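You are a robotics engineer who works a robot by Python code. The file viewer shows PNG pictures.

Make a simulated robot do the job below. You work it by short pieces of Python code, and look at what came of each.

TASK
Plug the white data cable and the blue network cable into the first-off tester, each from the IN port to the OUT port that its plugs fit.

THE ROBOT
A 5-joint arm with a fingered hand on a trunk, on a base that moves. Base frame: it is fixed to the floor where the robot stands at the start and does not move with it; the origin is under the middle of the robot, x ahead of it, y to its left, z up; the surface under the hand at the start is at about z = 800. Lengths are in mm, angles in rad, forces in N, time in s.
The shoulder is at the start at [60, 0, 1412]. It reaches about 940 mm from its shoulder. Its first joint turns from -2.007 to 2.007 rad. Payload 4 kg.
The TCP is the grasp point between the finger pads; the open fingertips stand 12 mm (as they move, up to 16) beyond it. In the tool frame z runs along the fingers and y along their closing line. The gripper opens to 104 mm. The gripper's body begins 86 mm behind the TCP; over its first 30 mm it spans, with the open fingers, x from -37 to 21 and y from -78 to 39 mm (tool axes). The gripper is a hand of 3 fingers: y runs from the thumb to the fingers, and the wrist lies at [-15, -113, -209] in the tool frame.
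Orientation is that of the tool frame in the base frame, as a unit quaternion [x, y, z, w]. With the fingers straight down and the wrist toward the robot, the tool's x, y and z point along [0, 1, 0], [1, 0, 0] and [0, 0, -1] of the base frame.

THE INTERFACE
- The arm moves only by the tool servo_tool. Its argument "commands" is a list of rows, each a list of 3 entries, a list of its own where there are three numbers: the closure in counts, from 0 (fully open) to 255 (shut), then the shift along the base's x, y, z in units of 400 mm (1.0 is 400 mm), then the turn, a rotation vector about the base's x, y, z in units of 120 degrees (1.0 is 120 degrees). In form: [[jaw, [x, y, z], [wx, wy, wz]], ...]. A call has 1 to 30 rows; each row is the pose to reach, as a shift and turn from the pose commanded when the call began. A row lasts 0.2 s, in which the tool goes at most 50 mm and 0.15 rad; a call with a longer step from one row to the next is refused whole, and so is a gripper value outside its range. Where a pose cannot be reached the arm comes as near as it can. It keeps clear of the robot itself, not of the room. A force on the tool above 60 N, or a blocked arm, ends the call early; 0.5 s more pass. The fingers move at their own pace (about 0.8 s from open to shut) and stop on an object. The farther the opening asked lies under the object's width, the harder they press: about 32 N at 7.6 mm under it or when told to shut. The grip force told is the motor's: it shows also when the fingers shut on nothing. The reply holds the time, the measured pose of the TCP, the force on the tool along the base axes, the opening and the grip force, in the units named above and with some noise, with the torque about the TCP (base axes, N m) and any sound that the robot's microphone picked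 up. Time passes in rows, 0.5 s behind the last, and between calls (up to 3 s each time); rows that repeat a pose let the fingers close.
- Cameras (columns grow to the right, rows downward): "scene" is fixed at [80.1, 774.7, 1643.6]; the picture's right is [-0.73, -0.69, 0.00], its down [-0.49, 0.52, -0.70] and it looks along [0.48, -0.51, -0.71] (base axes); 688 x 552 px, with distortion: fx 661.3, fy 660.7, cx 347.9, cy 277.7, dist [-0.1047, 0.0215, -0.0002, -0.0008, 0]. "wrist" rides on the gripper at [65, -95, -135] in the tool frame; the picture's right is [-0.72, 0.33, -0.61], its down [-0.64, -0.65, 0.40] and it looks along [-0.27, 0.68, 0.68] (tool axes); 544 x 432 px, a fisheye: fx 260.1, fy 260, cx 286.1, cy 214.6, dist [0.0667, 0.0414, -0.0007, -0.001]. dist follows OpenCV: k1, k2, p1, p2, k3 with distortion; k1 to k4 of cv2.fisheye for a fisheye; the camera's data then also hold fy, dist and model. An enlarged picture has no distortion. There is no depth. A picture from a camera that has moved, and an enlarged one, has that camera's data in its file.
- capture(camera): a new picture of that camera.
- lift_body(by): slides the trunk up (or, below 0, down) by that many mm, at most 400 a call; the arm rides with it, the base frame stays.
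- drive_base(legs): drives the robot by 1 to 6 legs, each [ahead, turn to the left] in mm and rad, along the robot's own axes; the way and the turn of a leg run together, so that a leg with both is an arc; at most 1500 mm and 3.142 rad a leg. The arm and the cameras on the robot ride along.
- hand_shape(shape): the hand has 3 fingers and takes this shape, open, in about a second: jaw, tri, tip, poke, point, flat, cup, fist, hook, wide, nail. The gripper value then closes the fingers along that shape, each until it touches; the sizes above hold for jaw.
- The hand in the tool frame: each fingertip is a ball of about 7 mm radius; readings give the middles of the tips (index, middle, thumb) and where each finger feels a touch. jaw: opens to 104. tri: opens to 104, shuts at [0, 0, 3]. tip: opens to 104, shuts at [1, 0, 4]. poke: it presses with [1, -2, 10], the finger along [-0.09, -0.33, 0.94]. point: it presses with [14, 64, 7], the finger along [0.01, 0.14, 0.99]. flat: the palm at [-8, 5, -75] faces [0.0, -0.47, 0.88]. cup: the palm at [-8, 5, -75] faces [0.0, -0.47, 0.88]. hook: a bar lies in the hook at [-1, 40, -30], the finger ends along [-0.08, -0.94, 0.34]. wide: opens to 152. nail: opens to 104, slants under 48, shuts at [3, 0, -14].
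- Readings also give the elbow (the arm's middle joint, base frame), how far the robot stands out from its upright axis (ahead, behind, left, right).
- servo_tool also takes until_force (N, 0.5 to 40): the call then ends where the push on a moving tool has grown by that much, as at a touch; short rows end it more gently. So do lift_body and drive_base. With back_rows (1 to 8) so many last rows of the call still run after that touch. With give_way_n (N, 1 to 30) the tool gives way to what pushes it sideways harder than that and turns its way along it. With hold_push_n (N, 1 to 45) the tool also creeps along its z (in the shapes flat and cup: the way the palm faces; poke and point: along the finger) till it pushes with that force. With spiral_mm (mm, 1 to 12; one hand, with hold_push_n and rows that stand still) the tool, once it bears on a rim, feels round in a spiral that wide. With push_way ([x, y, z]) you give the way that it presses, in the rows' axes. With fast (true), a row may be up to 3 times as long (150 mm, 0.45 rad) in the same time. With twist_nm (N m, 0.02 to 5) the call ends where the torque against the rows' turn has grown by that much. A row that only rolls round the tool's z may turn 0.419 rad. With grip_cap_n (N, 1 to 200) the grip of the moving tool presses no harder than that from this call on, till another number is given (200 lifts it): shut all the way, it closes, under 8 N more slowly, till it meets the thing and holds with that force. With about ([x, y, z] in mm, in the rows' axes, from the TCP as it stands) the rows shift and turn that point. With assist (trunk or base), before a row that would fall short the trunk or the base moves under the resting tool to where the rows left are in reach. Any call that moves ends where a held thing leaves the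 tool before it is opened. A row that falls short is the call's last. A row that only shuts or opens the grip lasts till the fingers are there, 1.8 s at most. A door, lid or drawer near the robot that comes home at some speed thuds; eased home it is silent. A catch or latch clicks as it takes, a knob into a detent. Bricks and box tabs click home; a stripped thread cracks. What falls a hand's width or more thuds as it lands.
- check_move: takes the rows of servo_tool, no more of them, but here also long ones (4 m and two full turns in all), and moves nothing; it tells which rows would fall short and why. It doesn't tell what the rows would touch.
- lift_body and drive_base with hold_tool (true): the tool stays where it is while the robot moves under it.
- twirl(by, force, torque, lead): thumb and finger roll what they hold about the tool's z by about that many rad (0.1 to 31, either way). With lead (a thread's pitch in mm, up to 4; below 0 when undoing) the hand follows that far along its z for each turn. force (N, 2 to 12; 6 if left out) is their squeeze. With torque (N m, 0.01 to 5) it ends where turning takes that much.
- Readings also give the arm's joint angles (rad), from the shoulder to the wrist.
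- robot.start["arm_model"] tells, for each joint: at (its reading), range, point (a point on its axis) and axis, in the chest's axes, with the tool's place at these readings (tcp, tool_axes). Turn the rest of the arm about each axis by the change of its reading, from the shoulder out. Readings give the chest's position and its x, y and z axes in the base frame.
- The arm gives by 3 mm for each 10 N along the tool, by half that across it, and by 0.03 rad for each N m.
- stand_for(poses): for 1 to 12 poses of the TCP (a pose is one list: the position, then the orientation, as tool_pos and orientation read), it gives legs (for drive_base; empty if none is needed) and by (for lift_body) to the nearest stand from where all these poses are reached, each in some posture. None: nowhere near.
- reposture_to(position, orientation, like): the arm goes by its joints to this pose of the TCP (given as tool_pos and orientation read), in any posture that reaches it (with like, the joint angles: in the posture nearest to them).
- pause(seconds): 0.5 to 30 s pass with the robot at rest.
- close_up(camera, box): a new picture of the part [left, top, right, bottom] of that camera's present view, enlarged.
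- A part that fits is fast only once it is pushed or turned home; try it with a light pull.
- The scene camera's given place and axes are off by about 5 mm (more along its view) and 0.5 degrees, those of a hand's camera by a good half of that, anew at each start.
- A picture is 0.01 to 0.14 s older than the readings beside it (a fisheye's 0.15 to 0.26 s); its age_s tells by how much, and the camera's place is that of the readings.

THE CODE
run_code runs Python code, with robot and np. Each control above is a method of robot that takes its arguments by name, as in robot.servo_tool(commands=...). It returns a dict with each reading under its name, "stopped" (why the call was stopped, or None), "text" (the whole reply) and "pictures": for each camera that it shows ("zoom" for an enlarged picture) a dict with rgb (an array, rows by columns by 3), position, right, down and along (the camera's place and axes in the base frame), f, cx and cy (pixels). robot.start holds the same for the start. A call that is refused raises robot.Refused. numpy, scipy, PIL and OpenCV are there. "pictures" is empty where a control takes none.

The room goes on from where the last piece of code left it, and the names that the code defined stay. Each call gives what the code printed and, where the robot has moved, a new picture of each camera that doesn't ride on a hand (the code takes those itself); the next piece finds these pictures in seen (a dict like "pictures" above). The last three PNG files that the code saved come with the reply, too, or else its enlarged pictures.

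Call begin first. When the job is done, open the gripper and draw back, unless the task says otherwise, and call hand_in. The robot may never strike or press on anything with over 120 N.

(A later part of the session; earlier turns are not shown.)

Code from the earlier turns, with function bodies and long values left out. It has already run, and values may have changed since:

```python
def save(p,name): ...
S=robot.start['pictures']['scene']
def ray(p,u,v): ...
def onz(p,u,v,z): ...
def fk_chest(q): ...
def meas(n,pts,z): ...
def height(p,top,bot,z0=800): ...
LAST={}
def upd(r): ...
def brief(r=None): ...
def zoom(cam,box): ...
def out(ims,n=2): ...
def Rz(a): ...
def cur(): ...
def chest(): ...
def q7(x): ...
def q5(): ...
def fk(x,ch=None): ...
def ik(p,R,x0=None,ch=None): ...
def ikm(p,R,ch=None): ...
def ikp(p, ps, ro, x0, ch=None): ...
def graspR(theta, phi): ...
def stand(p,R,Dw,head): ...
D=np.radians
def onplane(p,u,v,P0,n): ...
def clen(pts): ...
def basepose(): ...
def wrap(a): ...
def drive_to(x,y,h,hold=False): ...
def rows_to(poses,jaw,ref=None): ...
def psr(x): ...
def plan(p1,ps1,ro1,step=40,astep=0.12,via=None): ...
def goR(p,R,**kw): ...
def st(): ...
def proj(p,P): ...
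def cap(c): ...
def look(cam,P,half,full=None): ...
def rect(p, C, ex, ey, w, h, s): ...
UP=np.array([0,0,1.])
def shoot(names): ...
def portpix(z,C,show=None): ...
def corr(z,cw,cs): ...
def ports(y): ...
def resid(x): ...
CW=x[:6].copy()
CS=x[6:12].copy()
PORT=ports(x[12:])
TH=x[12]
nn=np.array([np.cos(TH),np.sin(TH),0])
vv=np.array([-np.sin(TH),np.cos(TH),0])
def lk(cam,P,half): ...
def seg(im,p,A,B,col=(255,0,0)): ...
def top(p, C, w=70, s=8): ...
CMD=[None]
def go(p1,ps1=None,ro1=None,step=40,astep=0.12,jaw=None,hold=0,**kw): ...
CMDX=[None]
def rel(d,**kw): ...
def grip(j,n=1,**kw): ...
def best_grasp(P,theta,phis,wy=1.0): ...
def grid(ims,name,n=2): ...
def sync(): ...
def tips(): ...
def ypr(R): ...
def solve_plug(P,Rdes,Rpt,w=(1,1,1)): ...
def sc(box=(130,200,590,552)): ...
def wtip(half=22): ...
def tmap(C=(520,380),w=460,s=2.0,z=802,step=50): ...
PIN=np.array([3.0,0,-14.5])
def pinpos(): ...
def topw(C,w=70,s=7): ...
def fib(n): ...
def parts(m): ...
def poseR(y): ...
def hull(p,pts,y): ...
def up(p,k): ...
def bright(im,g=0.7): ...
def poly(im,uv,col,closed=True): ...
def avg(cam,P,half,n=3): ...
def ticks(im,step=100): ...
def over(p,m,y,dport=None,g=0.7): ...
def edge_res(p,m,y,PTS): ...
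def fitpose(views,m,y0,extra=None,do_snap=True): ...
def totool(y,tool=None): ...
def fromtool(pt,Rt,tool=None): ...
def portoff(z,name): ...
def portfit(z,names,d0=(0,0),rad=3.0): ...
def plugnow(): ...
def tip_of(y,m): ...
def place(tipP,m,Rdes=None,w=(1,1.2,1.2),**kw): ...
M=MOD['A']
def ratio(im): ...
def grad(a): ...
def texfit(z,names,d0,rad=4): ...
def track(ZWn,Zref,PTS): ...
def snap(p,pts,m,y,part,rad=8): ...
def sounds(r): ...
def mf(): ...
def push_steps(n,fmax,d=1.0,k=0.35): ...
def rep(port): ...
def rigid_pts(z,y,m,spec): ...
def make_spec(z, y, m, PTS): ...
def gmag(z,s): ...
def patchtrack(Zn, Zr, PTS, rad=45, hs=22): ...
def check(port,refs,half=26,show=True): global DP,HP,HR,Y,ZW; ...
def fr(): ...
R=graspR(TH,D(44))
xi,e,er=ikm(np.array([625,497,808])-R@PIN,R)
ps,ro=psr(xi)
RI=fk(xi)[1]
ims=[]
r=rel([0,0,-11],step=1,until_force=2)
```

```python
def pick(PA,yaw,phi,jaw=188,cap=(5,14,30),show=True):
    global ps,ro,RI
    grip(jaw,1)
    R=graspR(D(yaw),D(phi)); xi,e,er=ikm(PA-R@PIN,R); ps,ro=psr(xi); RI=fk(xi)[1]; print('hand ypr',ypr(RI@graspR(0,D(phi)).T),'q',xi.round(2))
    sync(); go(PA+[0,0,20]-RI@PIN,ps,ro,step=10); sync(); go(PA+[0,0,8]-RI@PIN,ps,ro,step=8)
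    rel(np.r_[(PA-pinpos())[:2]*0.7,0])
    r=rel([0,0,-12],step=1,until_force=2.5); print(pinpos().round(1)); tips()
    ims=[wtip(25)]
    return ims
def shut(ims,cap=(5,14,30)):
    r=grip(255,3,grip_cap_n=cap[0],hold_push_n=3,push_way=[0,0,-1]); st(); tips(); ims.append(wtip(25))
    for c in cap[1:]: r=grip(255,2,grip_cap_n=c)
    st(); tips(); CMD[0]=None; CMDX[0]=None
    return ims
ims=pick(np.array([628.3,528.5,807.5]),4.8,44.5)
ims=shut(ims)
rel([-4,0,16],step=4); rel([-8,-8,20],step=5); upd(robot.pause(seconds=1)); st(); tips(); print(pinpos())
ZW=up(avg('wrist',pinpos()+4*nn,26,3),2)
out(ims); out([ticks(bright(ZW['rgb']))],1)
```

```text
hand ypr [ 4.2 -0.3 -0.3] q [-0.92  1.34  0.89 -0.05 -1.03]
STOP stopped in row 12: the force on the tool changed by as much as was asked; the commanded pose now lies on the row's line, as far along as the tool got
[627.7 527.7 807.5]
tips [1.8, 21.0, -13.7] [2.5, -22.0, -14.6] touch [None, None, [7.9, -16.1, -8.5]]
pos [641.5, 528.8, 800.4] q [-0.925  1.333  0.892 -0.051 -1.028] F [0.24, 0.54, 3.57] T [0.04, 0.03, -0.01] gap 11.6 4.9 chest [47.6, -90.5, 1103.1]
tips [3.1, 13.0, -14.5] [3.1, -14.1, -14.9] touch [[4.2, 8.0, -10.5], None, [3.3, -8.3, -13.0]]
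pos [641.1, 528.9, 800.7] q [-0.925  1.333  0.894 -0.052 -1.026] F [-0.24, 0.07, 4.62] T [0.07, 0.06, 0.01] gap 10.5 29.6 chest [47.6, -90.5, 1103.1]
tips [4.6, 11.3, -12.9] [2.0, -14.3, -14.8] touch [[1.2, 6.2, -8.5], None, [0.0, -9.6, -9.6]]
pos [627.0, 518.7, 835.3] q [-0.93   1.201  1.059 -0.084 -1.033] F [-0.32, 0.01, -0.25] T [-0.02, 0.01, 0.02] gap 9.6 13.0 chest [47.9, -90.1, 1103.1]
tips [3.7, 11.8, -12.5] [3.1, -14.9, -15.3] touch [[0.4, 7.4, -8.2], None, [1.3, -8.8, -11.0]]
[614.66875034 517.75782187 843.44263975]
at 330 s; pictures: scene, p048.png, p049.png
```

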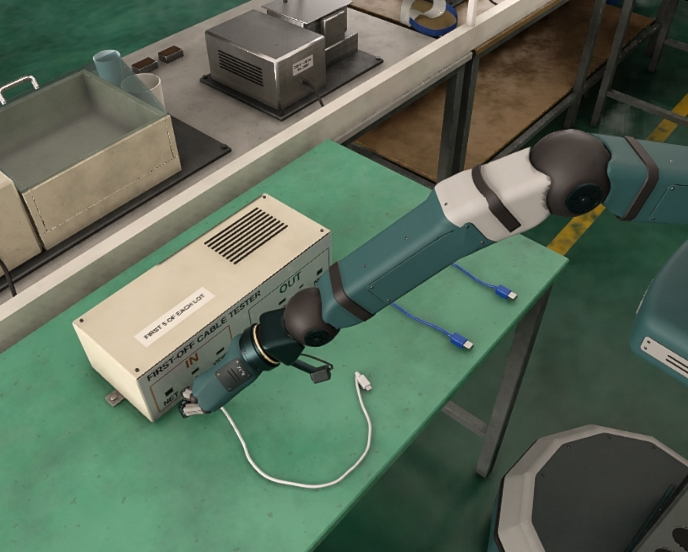

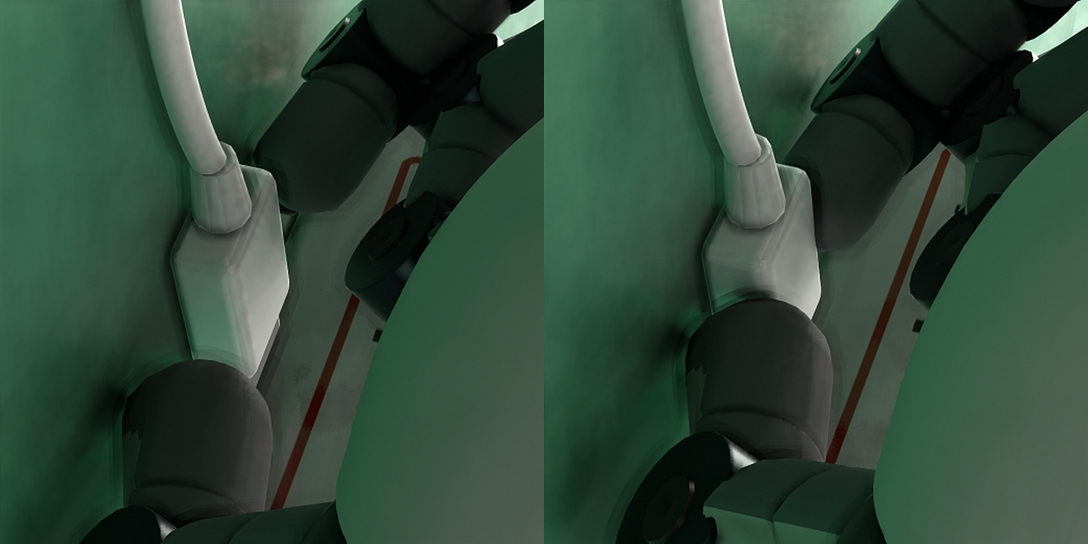

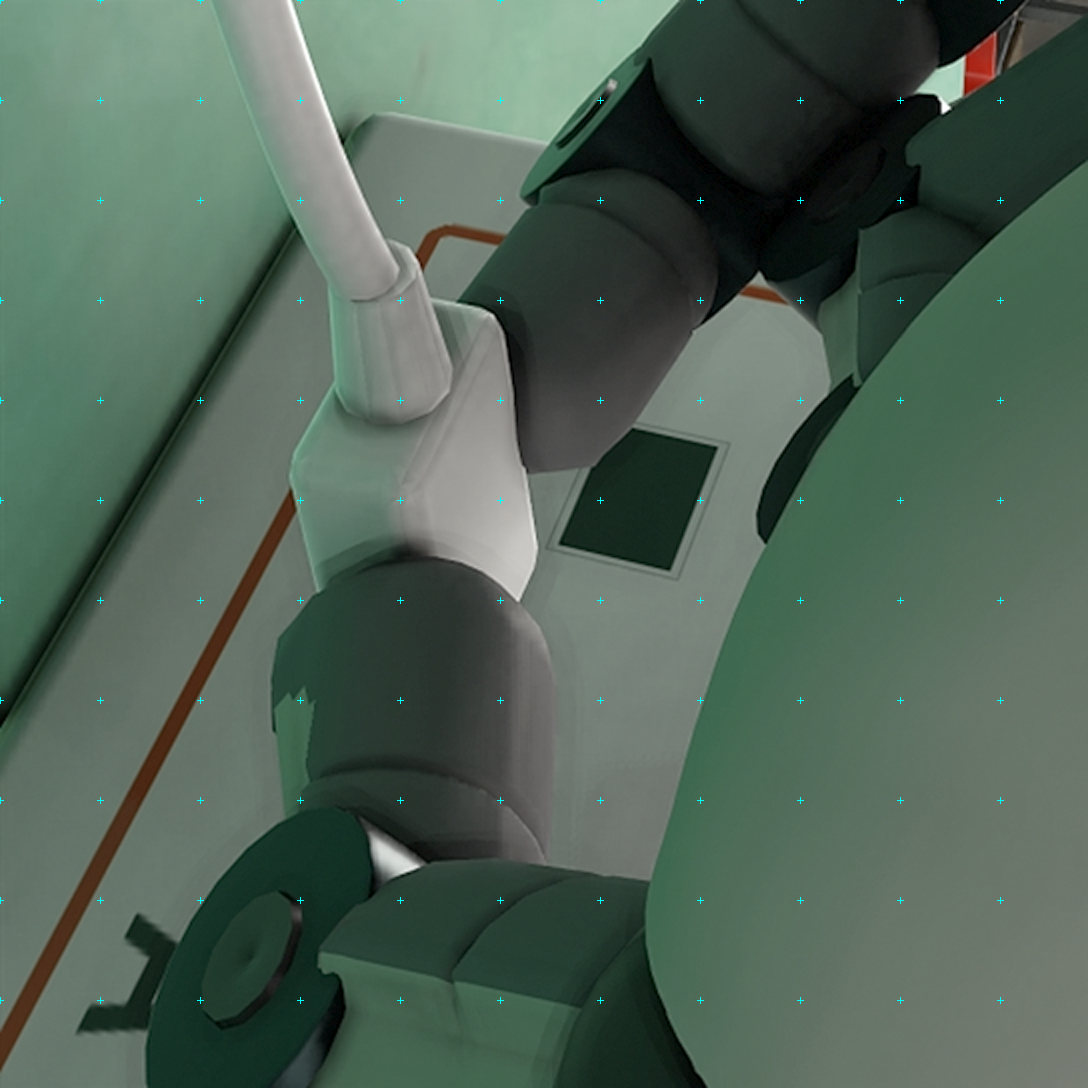

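```python
M.update(L=23.7,W=15.75,H=7.95,sl=9.3,v0=3.3,v1=2.55)
PT0=dict(body=[(328,394),(313,418),(299,442),(293,492),(301,530),(309,562),(315,586),(440,299),(460,302),(480,306),(502,330),(528,480),(533,510),(536,538),(532,568),(526,583),(521,596)],
 sleeve=[(330,300),(333,340),(335,378),(423,278),(436,318),(448,358),(360,416),(388,424),(420,416),(395,240),(411,249)])
ZW0=ZW
Y=fitpose([(ZW,PT0)],M,np.r_[pinpos()+[5,1,-3],5,0,0]); HP,HR=totool(Y); print(HP)
DP=texfit(ZW,['INA','INNET'],np.zeros(3)); rep('INA')
im=over(ZW,M,Y,DP)
sync(); place(PORT['INA']+DP-8*nn,M,w=(1,1,1),step=4,astep=0.02); upd(robot.pause(seconds=.5)); st()
e=check('INA',['INA','INNET'],show=False)
out([im[150:850,150:850],over(ZW,M,Y,DP)[150:850,150:850]])
```

```text
pose [618.76 518.99 838.35   1.71  -2.28   2.44] sd [0.69 0.63 0.31 0.4  0.25 0.7 ] rms 0.08
[ 3.63622097  0.93310522 -7.95599867]
 tex ['INA', 'INNET'] dv 0.69 dz 0.08 score 2655
tip: depth -13.10 left 17.29 up -1.32 | at mouth left 17.23 up -0.80 | yaw err -0.2 pitch -2.3 roll 2.4
plug ypr [ 1.1 -0.5 -0.5] q [-0.91  1.17  1.08 -0.02 -1.05]
pos [633.8, 504.1, 835.4] q [-0.911  1.183  1.059 -0.003 -1.051] F [0.02, -0.19, -0.14] T [-0.01, -0.02, 0.02] gap 9.8 13.5 chest [47.9, -90.2, 1103.1]
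pose [625.48 501.88 840.3    2.18  -1.2   -0.83] sd [0.61 0.53 0.32 0.34 0.25 0.63] rms 0.067
 tex ['INA', 'INNET'] dv -0.47 dz 0.34 score 3303
tip: depth -6.95 left 1.30 up -0.04 | at mouth left 1.32 up 0.10 | yaw err 0.2 pitch -1.2 roll -0.8
at 332 s; pictures: scene, p050.png
```

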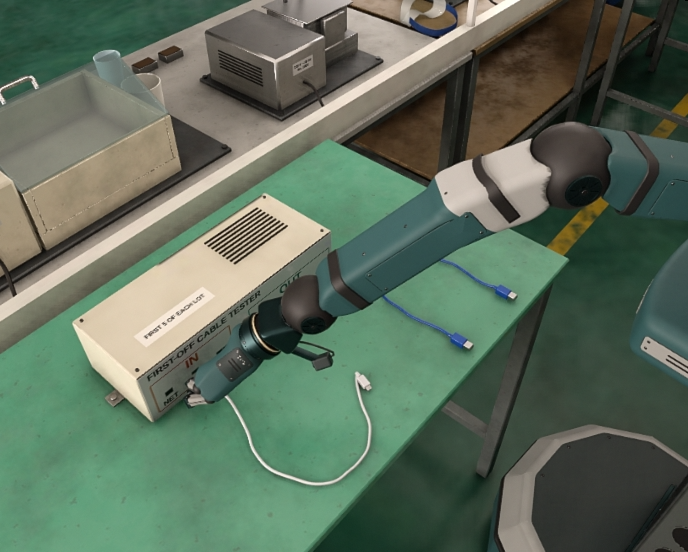

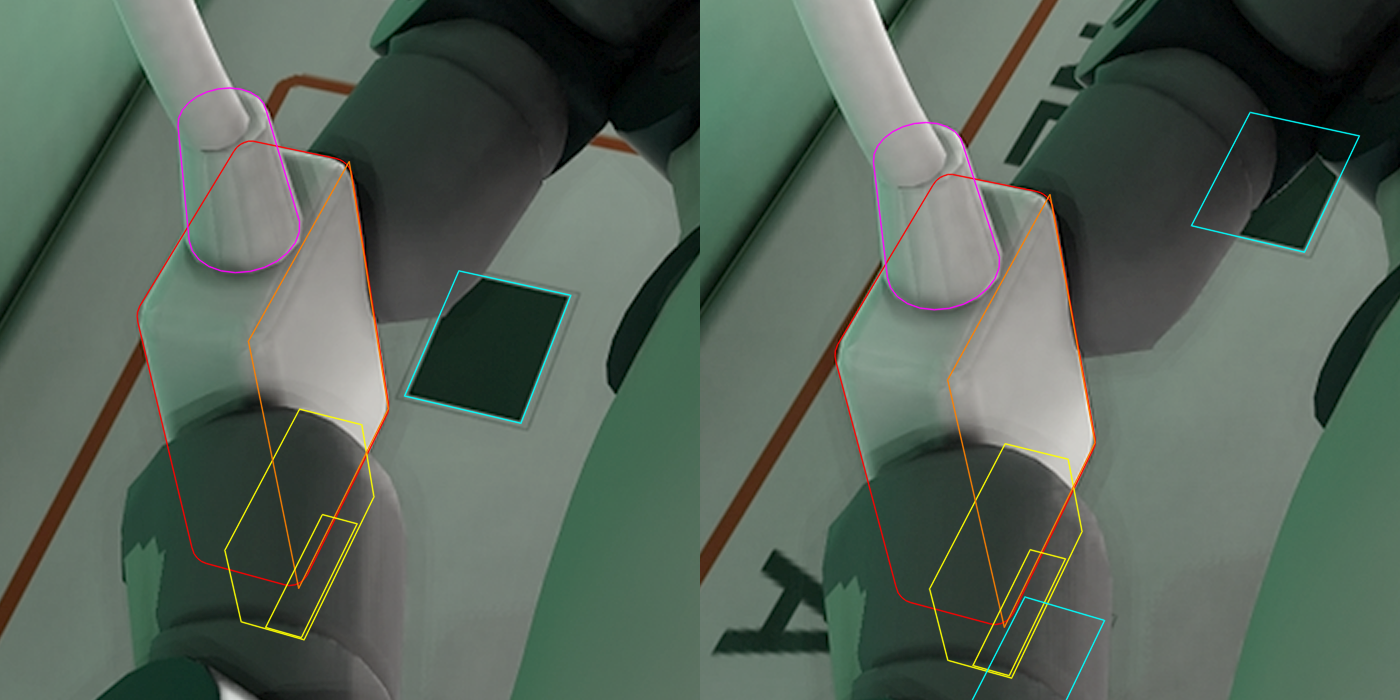

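```python
rel(-1.0*vv+4*nn,step=1); upd(robot.pause(seconds=.5))
e=check('INA',['INA','INNET'],show=False)
r=rel(-0.7*((e@vv)*vv+e[2]*UP)+(5-e@nn)*nn,step=0.7,until_force=4); fr()
e=check('INA',['INA','INNET'])
```

```text
pose [630.63 502.94 838.78   1.46  -1.73   0.11] sd [1.05 0.92 0.59 0.55 0.4  1.1 ] rms 0.131
 tex ['INA', 'INNET'] dv 0.07 dz 0.25 score 3741
tip: depth -1.77 left 1.38 up -1.28 | at mouth left 1.36 up -1.22 | yaw err -0.5 pitch -1.7 roll 0.1
F along 3.0 left 1.3 up -1.1 pos [641.5, 501.7, 836.6] grip 9.3 30.1 [4.6, 11.0, -13.3] [1.2, -13.8, -15.4]
pose [632.61 500.4  844.33   5.38   3.96  -8.22] sd [1.03 0.89 0.55 0.54 0.35 0.82] rms 0.145
 tex ['INA', 'INNET'] dv 1.63 dz 1.87 score 4355
tip: depth 0.04 left -1.35 up 0.56 | at mouth left -1.35 up 0.56 | yaw err 3.4 pitch 4.0 roll -8.2
at 337 s; pictures: scene, p051.png
```

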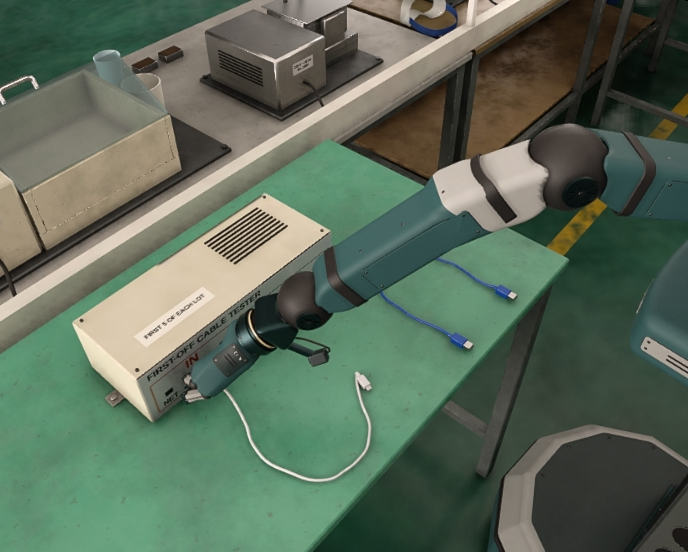

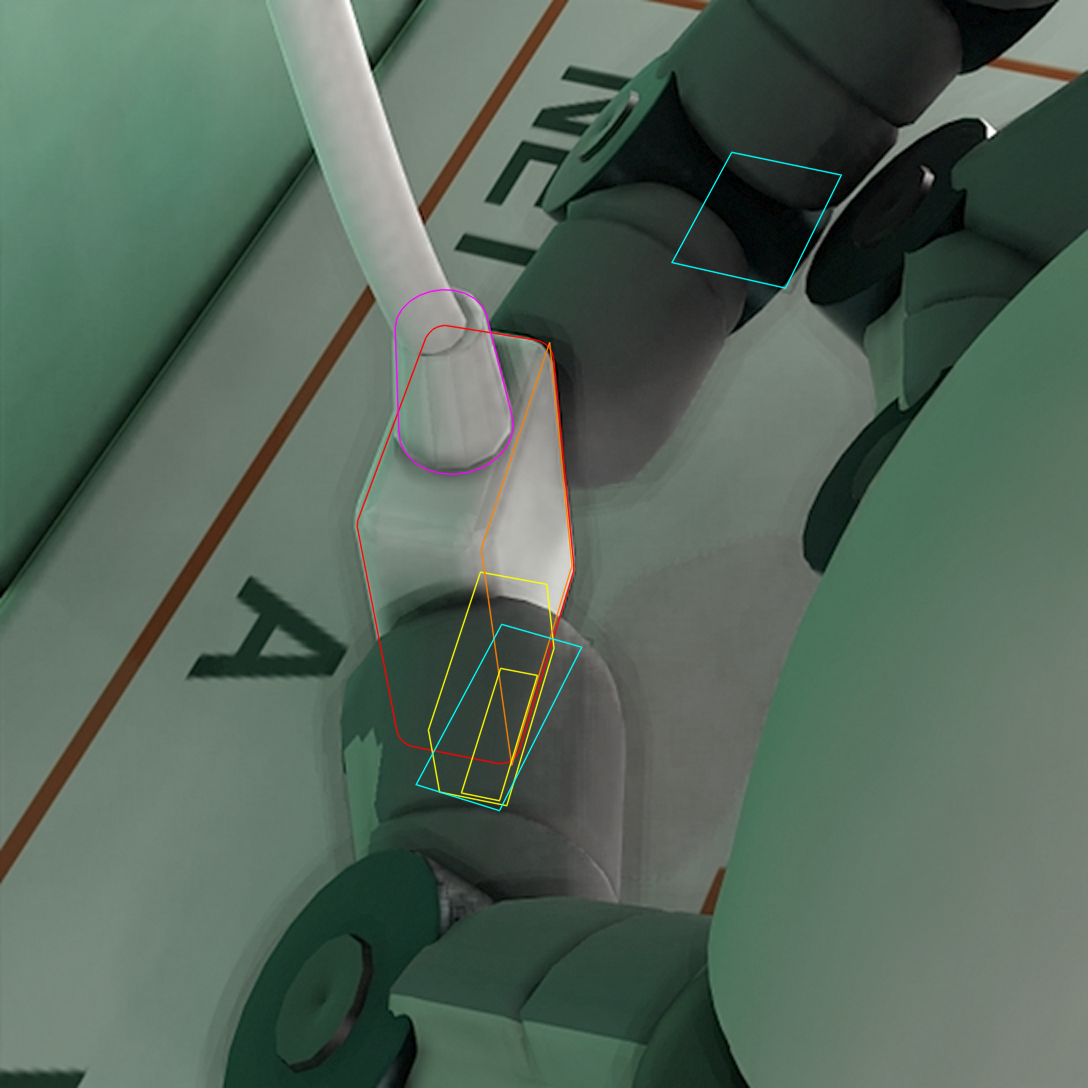

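```python
rel(-3*nn,step=1); fr(); rel(-3*nn,step=1); fr()
def camdist(z,y): return np.linalg.norm(y[:3]-z['position'])
print('ref dist',camdist(ZW0,fitpose([(ZW0,PT0)],M,np.array([618.76,518.99,838.35,1.7,-2.3,2.4]))))
e=check('INA',['INA','INNET']); print(camdist(ZW,Y))
```

```text
F along -0.0 left -0.0 up -0.2 pos [641.6, 501.1, 836.7] grip 9.4 13.8 [3.3, 10.2, -13.0] [2.4, -14.5, -14.2]
F along 0.4 left -0.0 up -0.2 pos [637.4, 501.4, 836.9] grip 9.4 13.2 [3.3, 10.2, -13.0] [2.4, -14.5, -14.2]
pose [618.77 519.   838.35   1.71  -2.28   2.46] sd [0.69 0.63 0.31 0.4  0.25 0.7 ] rms 0.08
ref dist 167.61770739501344
pose [629.13 500.26 841.51   2.53  -0.57  -0.14] sd [0.59 0.5  0.31 0.34 0.24 0.62] rms 0.066
 tex ['INA', 'INNET'] dv 0.05 dz 0.57 score 4508
tip: depth -3.36 left -0.84 up 0.71 | at mouth left -0.80 up 0.74 | yaw err 0.6 pitch -0.6 roll -0.1
166.56634037406172
at 341 s; pictures: scene, p052.png
```

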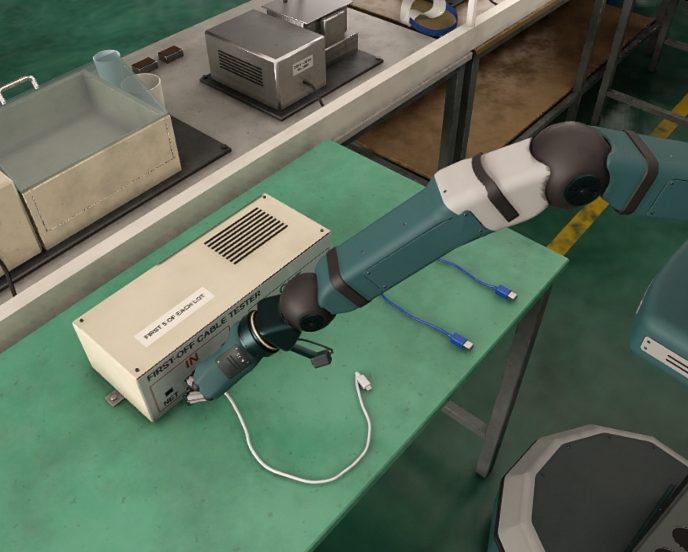

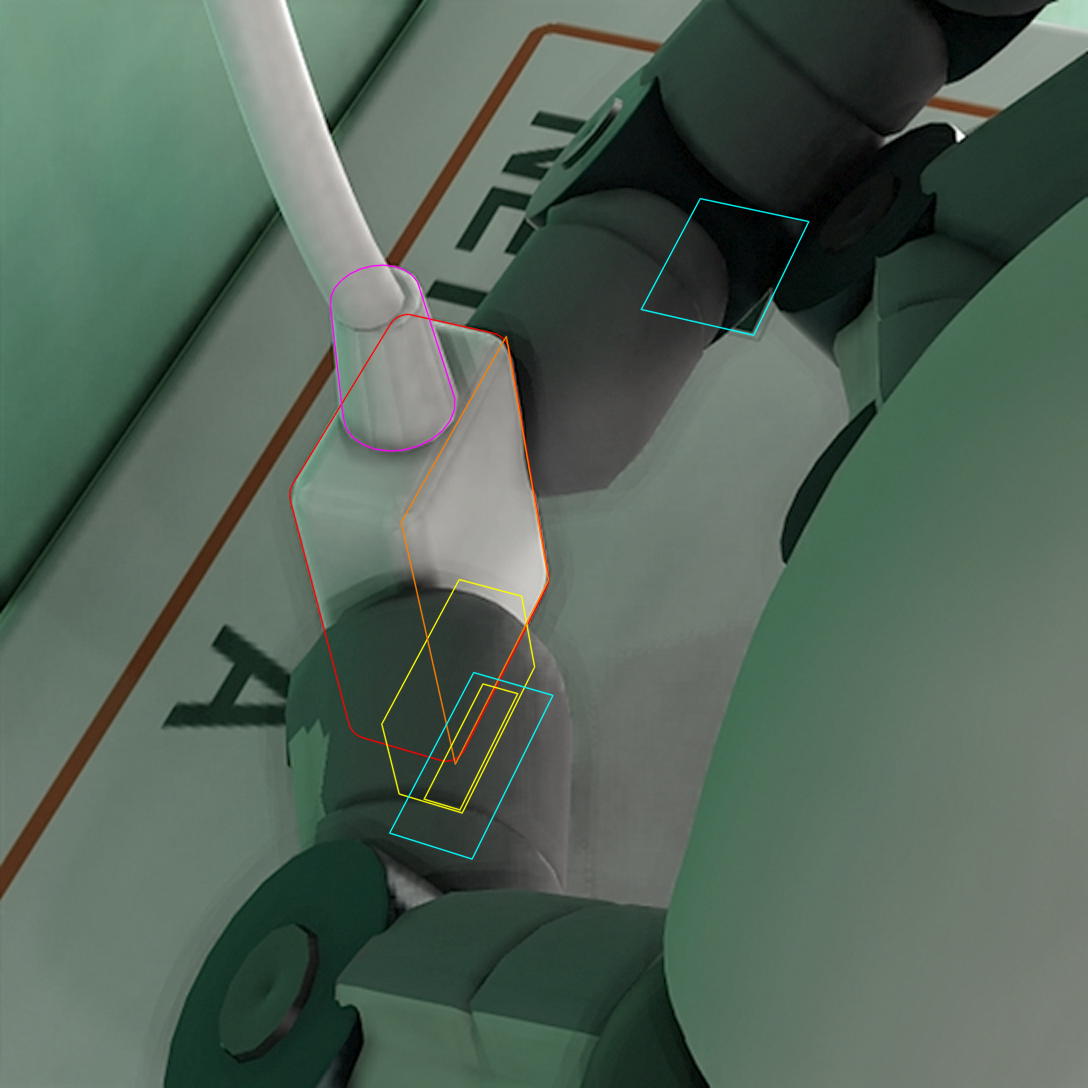

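```python
CD=[166.8]
def check(port,refs,half=26,show=True,sd=0.25):
    global HP,HR,DP,ZW,Y
    ZW=up(avg('wrist',pinpos()+4*nn,half,2),2)
    pts=patchtrack(ZW,ZW0,PT0)
    import io,contextlib
    with contextlib.redirect_stdout(io.StringIO()) as b:
        Y=fitpose([(ZW,pts)],M,plugnow(),extra=lambda y:[(camdist(ZW,y)-CD[0])/sd*k for k in (0.5,0.5,0.5,0.5)]); HP,HR=totool(Y)
        DP=texfit(ZW,refs,DP)
    print('rms',b.getvalue().split('rms')[1].split()[0],'d %.1f'%camdist(ZW,Y),end=' '); e=rep(port)
    if show: out([over(ZW,M,Y,DP)[150:900,150:900]],1)
    return e
def creep(port,refs,upto,aim=(0,0),n=6,d=1.5,flim=2.5):
    e=check(port,refs,show=False)
    for k in range(n):
        lat=(aim[0]-e@vv)*vv+(aim[1]-e[2])*UP
        adv=d if (np.linalg.norm(lat)<0.7 or e@nn<-3.5 or e@nn>1) else 0
        r=rel(0.7*np.clip(lat,-2,2)+adv*nn,step=0.8); F=fr(); e=check(port,refs,show=False)
        if np.linalg.norm(F)>flim or e@nn>upto: break
    return e
e=creep('INA',['INA','INNET'],4,aim=(-0.4,-0.2),n=9)
out([over(ZW,M,Y,DP)[150:900,150:900]],1)
```

```text
rms 0.066 d 166.8 tip: depth -3.20 left -0.72 up 0.63 | at mouth left -0.69 up 0.66 | yaw err 0.6 pitch -0.6 roll -0.0
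F along -0.2 left -0.2 up -0.1 pos [637.5, 501.6, 836.6] grip 9.4 13.3 [3.3, 10.2, -13.0] [2.4, -14.5, -14.2]
rms 0.065 d 166.8 tip: depth -3.09 left -0.52 up 0.31 | at mouth left -0.49 up 0.34 | yaw err 0.6 pitch -0.6 roll -0.0
F along -0.2 left 0.3 up -0.3 pos [640.0, 501.9, 836.6] grip 9.4 13.5 [3.3, 10.2, -13.0] [2.4, -14.5, -14.2]
rms 0.059 d 166.8 tip: depth -0.59 left 0.54 up -0.31 | at mouth left 0.54 up -0.31 | yaw err 0.5 pitch -0.6 roll -0.1
F along -0.3 left -0.1 up -0.1 pos [641.6, 501.1, 835.8] grip 9.4 13.4 [3.3, 10.2, -13.0] [2.4, -14.5, -14.2]
rms 0.06 d 166.8 tip: depth -1.30 left -1.38 up -0.68 | at mouth left -1.38 up -0.67 | yaw err 0.4 pitch -0.6 roll -0.1
F along -0.2 left 0.1 up -0.2 pos [640.1, 501.6, 835.7] grip 9.4 13.1 [4.5, 11.6, -12.9] [3.3, -14.5, -15.5]
rms 0.074 d 166.8 tip: depth -1.16 left -0.78 up -0.63 | at mouth left -0.80 up -0.63 | yaw err -0.7 pitch 0.1 roll -1.9
F along 0.4 left 0.2 up -0.3 pos [642.0, 500.5, 837.9] grip 9.4 13.5 [4.5, 11.6, -12.9] [3.3, -14.5, -15.5]
rms 0.073 d 166.8 tip: depth 1.18 left -1.05 up -0.09 | at mouth left -1.03 up -0.09 | yaw err -0.9 pitch -0.1 roll -1.8
F along 0.5 left -0.4 up 0.1 pos [642.7, 502.0, 837.3] grip 9.4 13.5 [4.5, 11.6, -12.9] [3.3, -14.5, -15.5]
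rms 0.077 d 166.8 tip: depth 1.11 left -1.06 up 0.12 | at mouth left -1.05 up 0.12 | yaw err -0.9 pitch 0.1 roll -1.9
F along 1.7 left 0.5 up -0.3 pos [644.7, 502.9, 836.5] grip 9.5 13.4 [3.6, 11.2, -13.5] [2.3, -14.6, -15.2]
rms 0.072 d 166.8 tip: depth 3.56 left 0.73 up -0.57 | at mouth left 0.76 up -0.51 | yaw err -0.4 pitch 0.9 roll -2.6
F along 3.0 left 2.1 up -0.1 pos [644.9, 502.9, 836.1] grip 9.4 30.5 [4.5, 11.1, -13.5] [3.5, -15.0, -14.2]
rms 0.061 d 166.8 tip: depth 4.10 left 0.98 up -0.64 | at mouth left 1.00 up -0.70 | yaw err -0.3 pitch -0.8 roll 1.0
at 353 s; pictures: scene, p053.png
```

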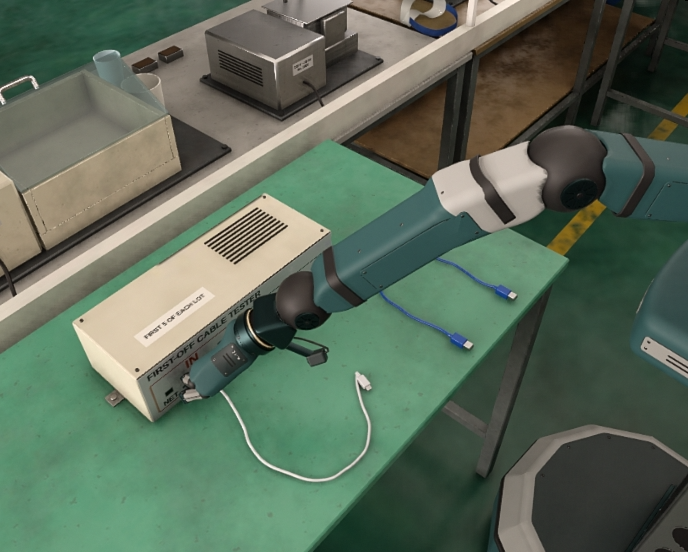

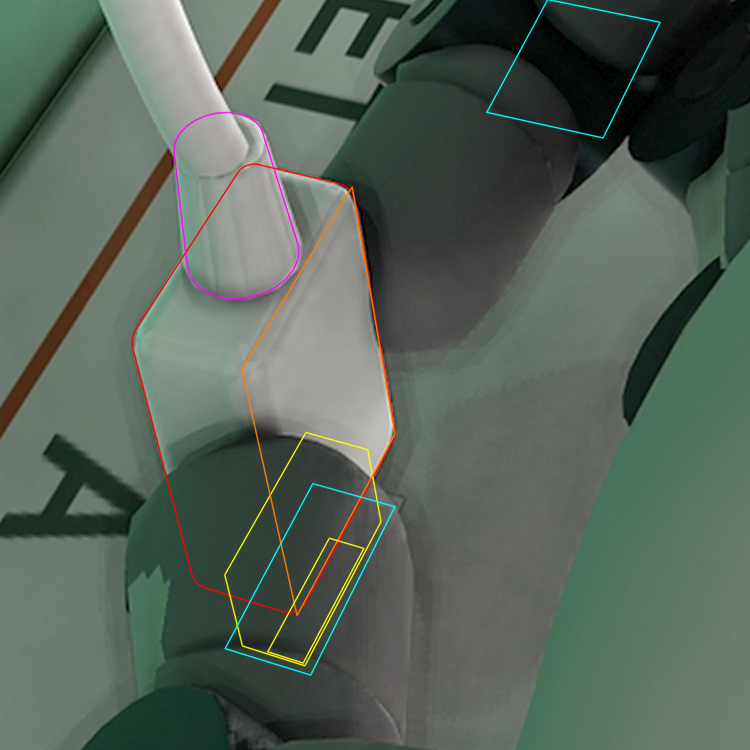

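```python
def drive_in(port,refs,n,fmax,d=1.0,k=0.2):
    for i in range(n):
        F=np.array(LAST.get('mean force',[0,0,0])); lat=F-nn*(F@nn)
        r=rel(d*nn+np.clip(k*lat,-.7,.7),step=1); s=sounds(r); F=fr(); s+=sounds(LAST); e=check(port,refs,show=False)
        if s: print('SOUND',s); break
        if -F@nn>fmax or abs(Y[4])>7 or abs(Y[3]-np.degrees(TH))>7: break
    out([over(ZW,M,Y,DP)[150:900,150:900]],1)
fr(); drive_in('INA',['INA','INNET'],9,16)
```

```text
F along 2.9 left 2.0 up -0.5 pos [644.9, 502.9, 836.2] grip 9.4 29.7 [4.5, 11.1, -13.5] [2.6, -14.2, -14.1]
F along 4.4 left 0.5 up -0.1 pos [645.2, 503.1, 836.2] grip 9.4 30.5 [4.5, 11.1, -13.5] [2.9, -14.8, -13.5]
rms 0.062 d 166.8 tip: depth 4.24 left 1.02 up -0.66 | at mouth left 1.04 up -0.69 | yaw err -0.2 pitch -0.5 roll 0.6
F along 7.4 left 0.9 up -0.5 pos [646.2, 503.1, 836.1] grip 9.5 29.7 [4.5, 11.1, -13.5] [2.9, -14.8, -13.5]
rms 0.061 d 166.8 tip: depth 4.12 left 0.41 up -0.21 | at mouth left 0.44 up -0.24 | yaw err -0.4 pitch -0.3 roll 0.6
F along 7.7 left 1.0 up -0.2 pos [648.4, 503.7, 836.6] grip 9.5 30.0 [4.5, 11.1, -13.5] [2.9, -14.8, -13.5]
rms 0.072 d 166.8 tip: depth 4.59 left -0.02 up 0.04 | at mouth left 0.02 up 0.01 | yaw err -0.5 pitch -0.4 roll 0.6
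F along 7.7 left 0.9 up 0.8 pos [648.4, 503.7, 836.6] grip 9.5 29.9 [4.5, 11.1, -13.5] [2.9, -14.8, -13.5]
rms 0.066 d 166.8 tip: depth 4.66 left 0.08 up 0.00 | at mouth left 0.11 up -0.03 | yaw err -0.4 pitch -0.4 roll 0.6
F along 10.1 left -0.7 up 0.6 pos [647.8, 503.9, 834.9] grip 9.6 29.5 [4.3, 11.3, -13.7] [3.2, -14.6, -15.1]
rms 0.063 d 166.7 tip: depth 5.73 left 0.42 up -0.15 | at mouth left 0.51 up -0.18 | yaw err -0.9 pitch -0.3 roll 0.3
F along 10.2 left -0.9 up 0.5 pos [648.0, 503.9, 834.9] grip 9.6 30.2 [4.3, 11.3, -13.7] [3.2, -14.6, -15.1]
rms 0.063 d 166.8 tip: depth 5.83 left 0.34 up -0.12 | at mouth left 0.44 up -0.14 | yaw err -1.0 pitch -0.2 roll 0.1
F along 12.2 left 0.9 up 0.5 pos [648.6, 502.6, 837.6] grip 9.6 29.7 [4.4, 12.2, -13.7] [2.1, -13.8, -14.6]
rms 0.072 d 166.7 tip: depth 6.23 left 0.31 up -0.13 | at mouth left 0.40 up -0.10 | yaw err -0.8 pitch 0.3 roll -0.1
F along 7.9 left 0.9 up -0.7 pos [651.3, 503.5, 837.2] grip 9.5 29.4 [3.7, 11.4, -12.8] [2.1, -13.8, -14.6]
rms 0.059 d 166.7 tip: depth 10.45 left 1.68 up -1.05 | at mouth left 1.84 up -0.93 | yaw err -0.9 pitch 0.6 roll -0.1
SOUND ['heard: snap']
at 366 s; pictures: scene, p054.png
```

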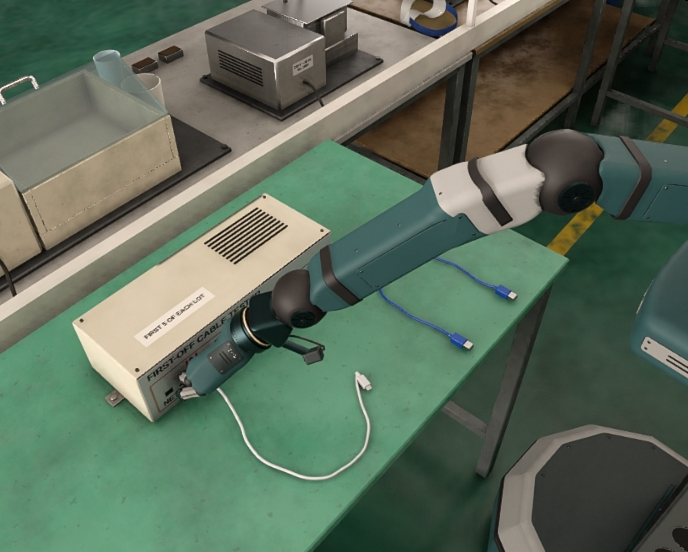

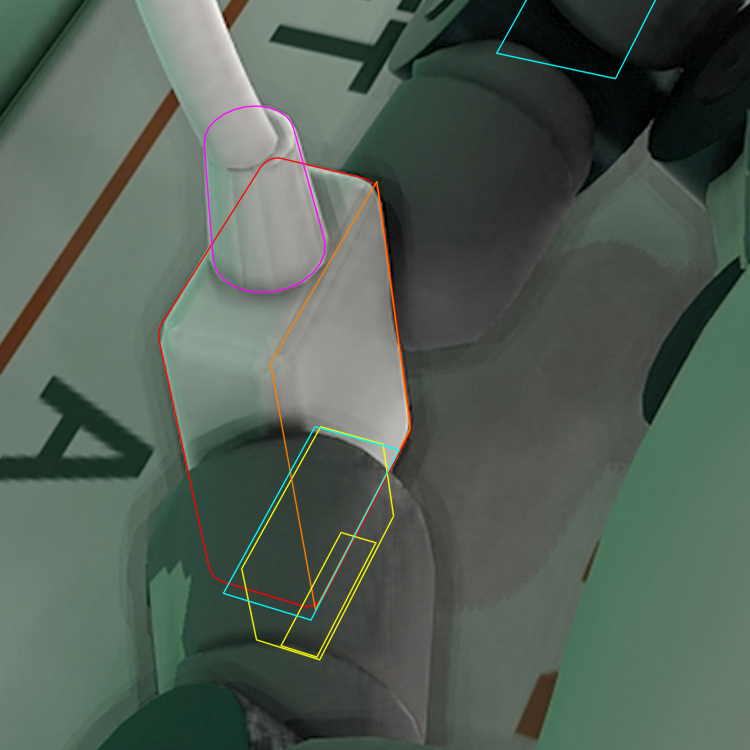

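```python
drive_in('INA',['INA','INNET'],4,13)
def unload(n=6):
    for i in range(n):
        F=np.array(LAST['mean force'])
        if np.linalg.norm(F)<3: break
        rel(np.clip(0.25*F,-1.5,1.5),step=1); fr()
unload()
grip(185,2,grip_cap_n=8); fr(); tips()
rel(-25*nn+12*UP,step=5); upd(robot.pause(seconds=.5)); zw=lk('wrist',PORT['INA']-10*nn,25)
rel(-30*nn+60*UP,step=15); go([520,250,930],2.4,-0.6)
zs=lk('scene',PORT['INA']-10*nn,30)
out([zw,zs])
```

```text
F along 8.7 left 2.4 up -1.0 pos [651.4, 503.3, 837.2] grip 9.5 29.7 [3.7, 11.4, -12.8] [2.1, -13.8, -14.6]
rms 0.067 d 166.8 tip: depth 9.24 left 0.44 up -0.32 | at mouth left 0.52 up -0.16 | yaw err -0.5 pitch 1.0 roll -0.8
F along 11.1 left 0.8 up 1.3 pos [652.4, 503.9, 835.7] grip 9.5 30.1 [3.7, 11.4, -12.8] [2.1, -13.8, -14.6]
rms 0.069 d 166.8 tip: depth 11.10 left 1.06 up -0.67 | at mouth left 1.20 up -0.60 | yaw err -0.7 pitch 0.4 roll -0.8
F along 13.6 left -1.0 up -0.4 pos [652.5, 504.0, 835.8] grip 9.5 29.9 [4.2, 12.2, -14.0] [2.1, -13.8, -14.6]
rms 0.063 d 166.8 tip: depth 11.20 left 1.15 up -0.76 | at mouth left 1.30 up -0.59 | yaw err -0.7 pitch 0.9 roll -0.6
F along 10.9 left -1.1 up 1.1 pos [652.5, 504.0, 835.8] grip 9.5 29.7 [4.0, 11.6, -13.0] [2.1, -13.8, -14.6]
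F along 6.7 left -0.6 up -0.5 pos [652.4, 504.0, 835.8] grip 9.7 29.6 [4.0, 11.6, -13.0] [2.1, -13.8, -14.6]
F along 2.3 left 2.1 up 0.2 pos [652.1, 503.8, 835.7] grip 9.0 30.4 [4.0, 11.6, -13.0] [2.1, -13.8, -14.6]
F along 1.4 left -1.3 up -1.4 pos [650.4, 503.0, 834.6] grip 8.9 30.2 [2.6, 12.6, -13.0] [1.2, -14.2, -13.9]
F along 0.2 left 0.0 up 0.2 pos [650.3, 502.1, 837.3] grip 28.9 0.0 [2.1, 21.5, -14.7] [2.1, -22.1, -14.7]
tips [2.1, 21.5, -14.7] [2.1, -22.1, -14.7] touch None
at 384 s; pictures: scene, p055.png, p056.png
```

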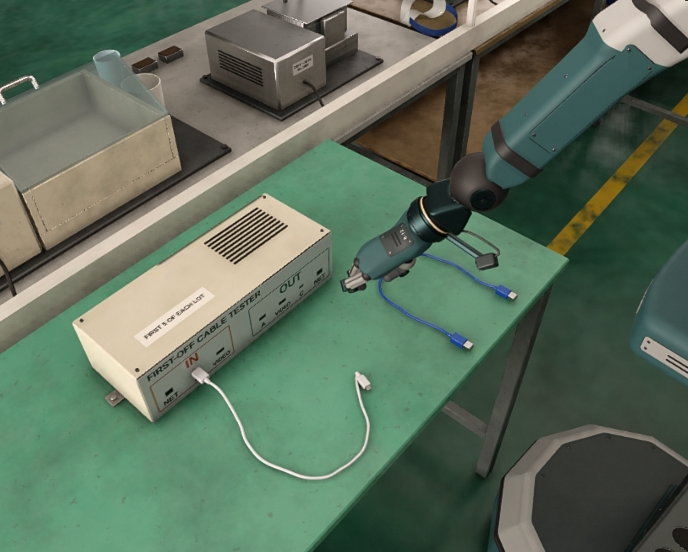

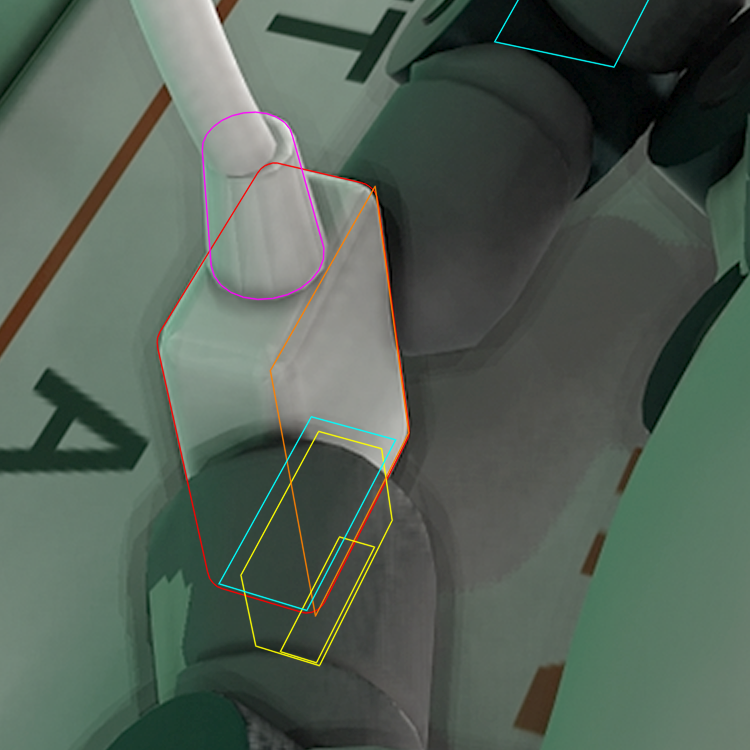

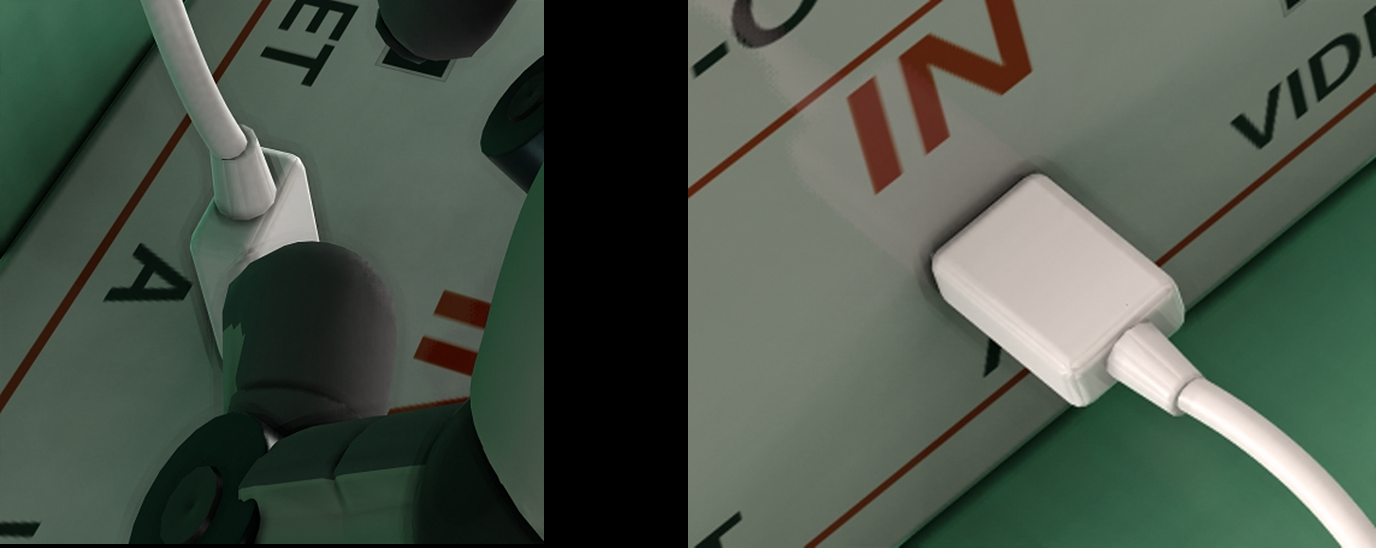

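```python
d=texfit(zs,['INA'],np.zeros(3))
yA=np.r_[PORT['INA']+d-nn*M['L']/2,np.degrees(TH),0,0]; out([over(up(zs,2),M,yA,d)[200:950,300:1150]],1)
SCc=corr(dict(S,cam='scene'),CW,CS); print('leg',onz(SCc,485,477,0),'corner',onz(SCc,568,260,800))
def stand_for_port(name,phi,Dw,head=0,back=15):
    R=graspR(TH,D(phi)); return stand(PORT[name]-back*nn-R@PIN,R,Dw,head)
for Dw in [560,590,620]: print(stand_for_port('OC',44,Dw),stand_for_port('ONET',44,Dw))
def sidestep(x,y,back=70):
    x0,y0,h0=basepose(); xm=min(x0,x)-back; xm=min(xm,-10)
    s=-1 if y<y0 else 1
    d1=(xm-x0)/np.cos(h0); y1=y0+d1*np.sin(h0)
    r=upd(robot.drive_base(legs=[[float(d1),0],[0,float(-np.pi/2-h0)],[float(y1-y),0]])); print(r['stopped'],np.round(basepose(),3))
    x0,y0,h0=basepose(); a=np.arctan2(y-y0,x-x0)
    r=upd(robot.drive_base(legs=[[0,float(a-h0)],[float(np.hypot(x-x0,y-y0)),0]])); print(r['stopped'],np.round(basepose(),3)); CMD[0]=None; CMDX[0]=None
r=upd(robot.lift_body(by=60)); CMD[0]=None
b=stand_for_port('OC',44,610); sidestep(*b)
R=graspR(TH,D(44)); print(ikm(PORT['OC']-15*nn-R@PIN,R))
```

```text
tex ['INA'] dv 0.35 dz 0.45 score 1018
leg [392.76892489 -90.23271385   0.        ] corner [ 376.55327538 -130.51515706  800.        ]
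[ 102.90885392 -270.6102836 ] [ 104.44345659 -315.44294735]
[  83.34110534 -293.35018719] [  84.875708   -338.18285094]
[  63.77335675 -316.09009078] [  65.30795942 -360.92275453]
None [ -24.4   -306.2     -1.567]
None [  70.7   -309.2     -0.038]
(array([-0.90159619,  1.29470835,  1.06930056, -0.18110923, -1.01139947]), np.float64(0.007657664856675022), array([0.04677418, 0.05472213, 0.09588747]))
at 397 s; pictures: scene, p057.png
```

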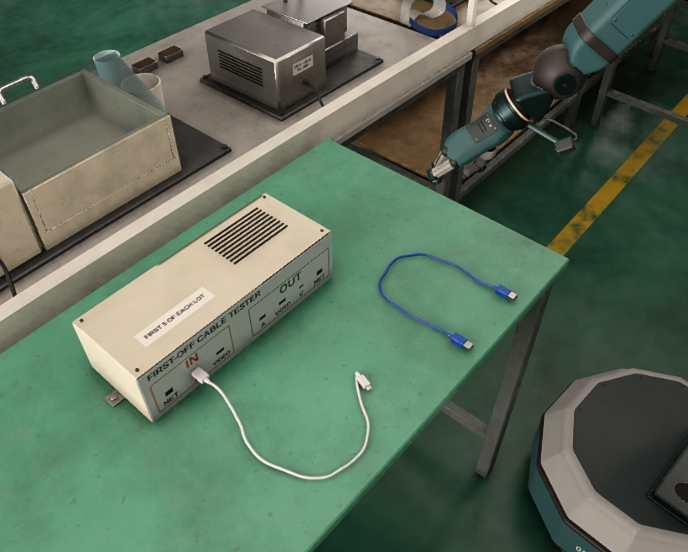

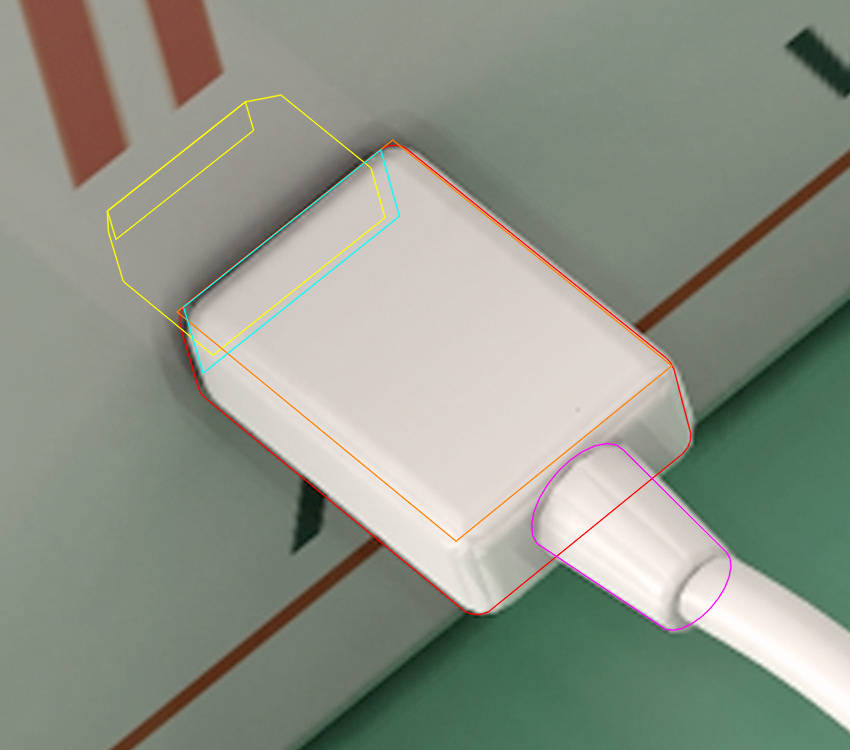

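```python
r=upd(robot.hand_shape(shape='poke')); print(r['fingertips']); grip(0,1); print(LAST['fingertips'])
C_=np.array([480,325,806.9]); zs=lk('scene',C_,55)
go([500,340,880],2.4,-0.3); upd(robot.pause(seconds=.5)); st()
zw=lk('wrist',C_,50)
out([top(zs,C_,80,7),top(zw,C_,80,7),lk('scene',cur()[0]+[0,0,20],60)],3)
```

```text
[[2.0, 3.1, 3.9], [-9.1, -3.1, -45.4], [10.3, 1.9, -38.4]]
[[2.1, 0.5, 3.5], [-8.9, -4.4, -46.6], [5.8, -2.3, -41.0]]
pos [502.1, 339.4, 878.7] q [-1.086  1.117  1.155  0.127 -0.302] F [-0.13, -0.01, 0.22] T [0.0, -0.03, -0.02] gap 0.0 0.1 chest [71.0, -309.2, 1162.9]
at 402 s; pictures: scene, p058.png
```

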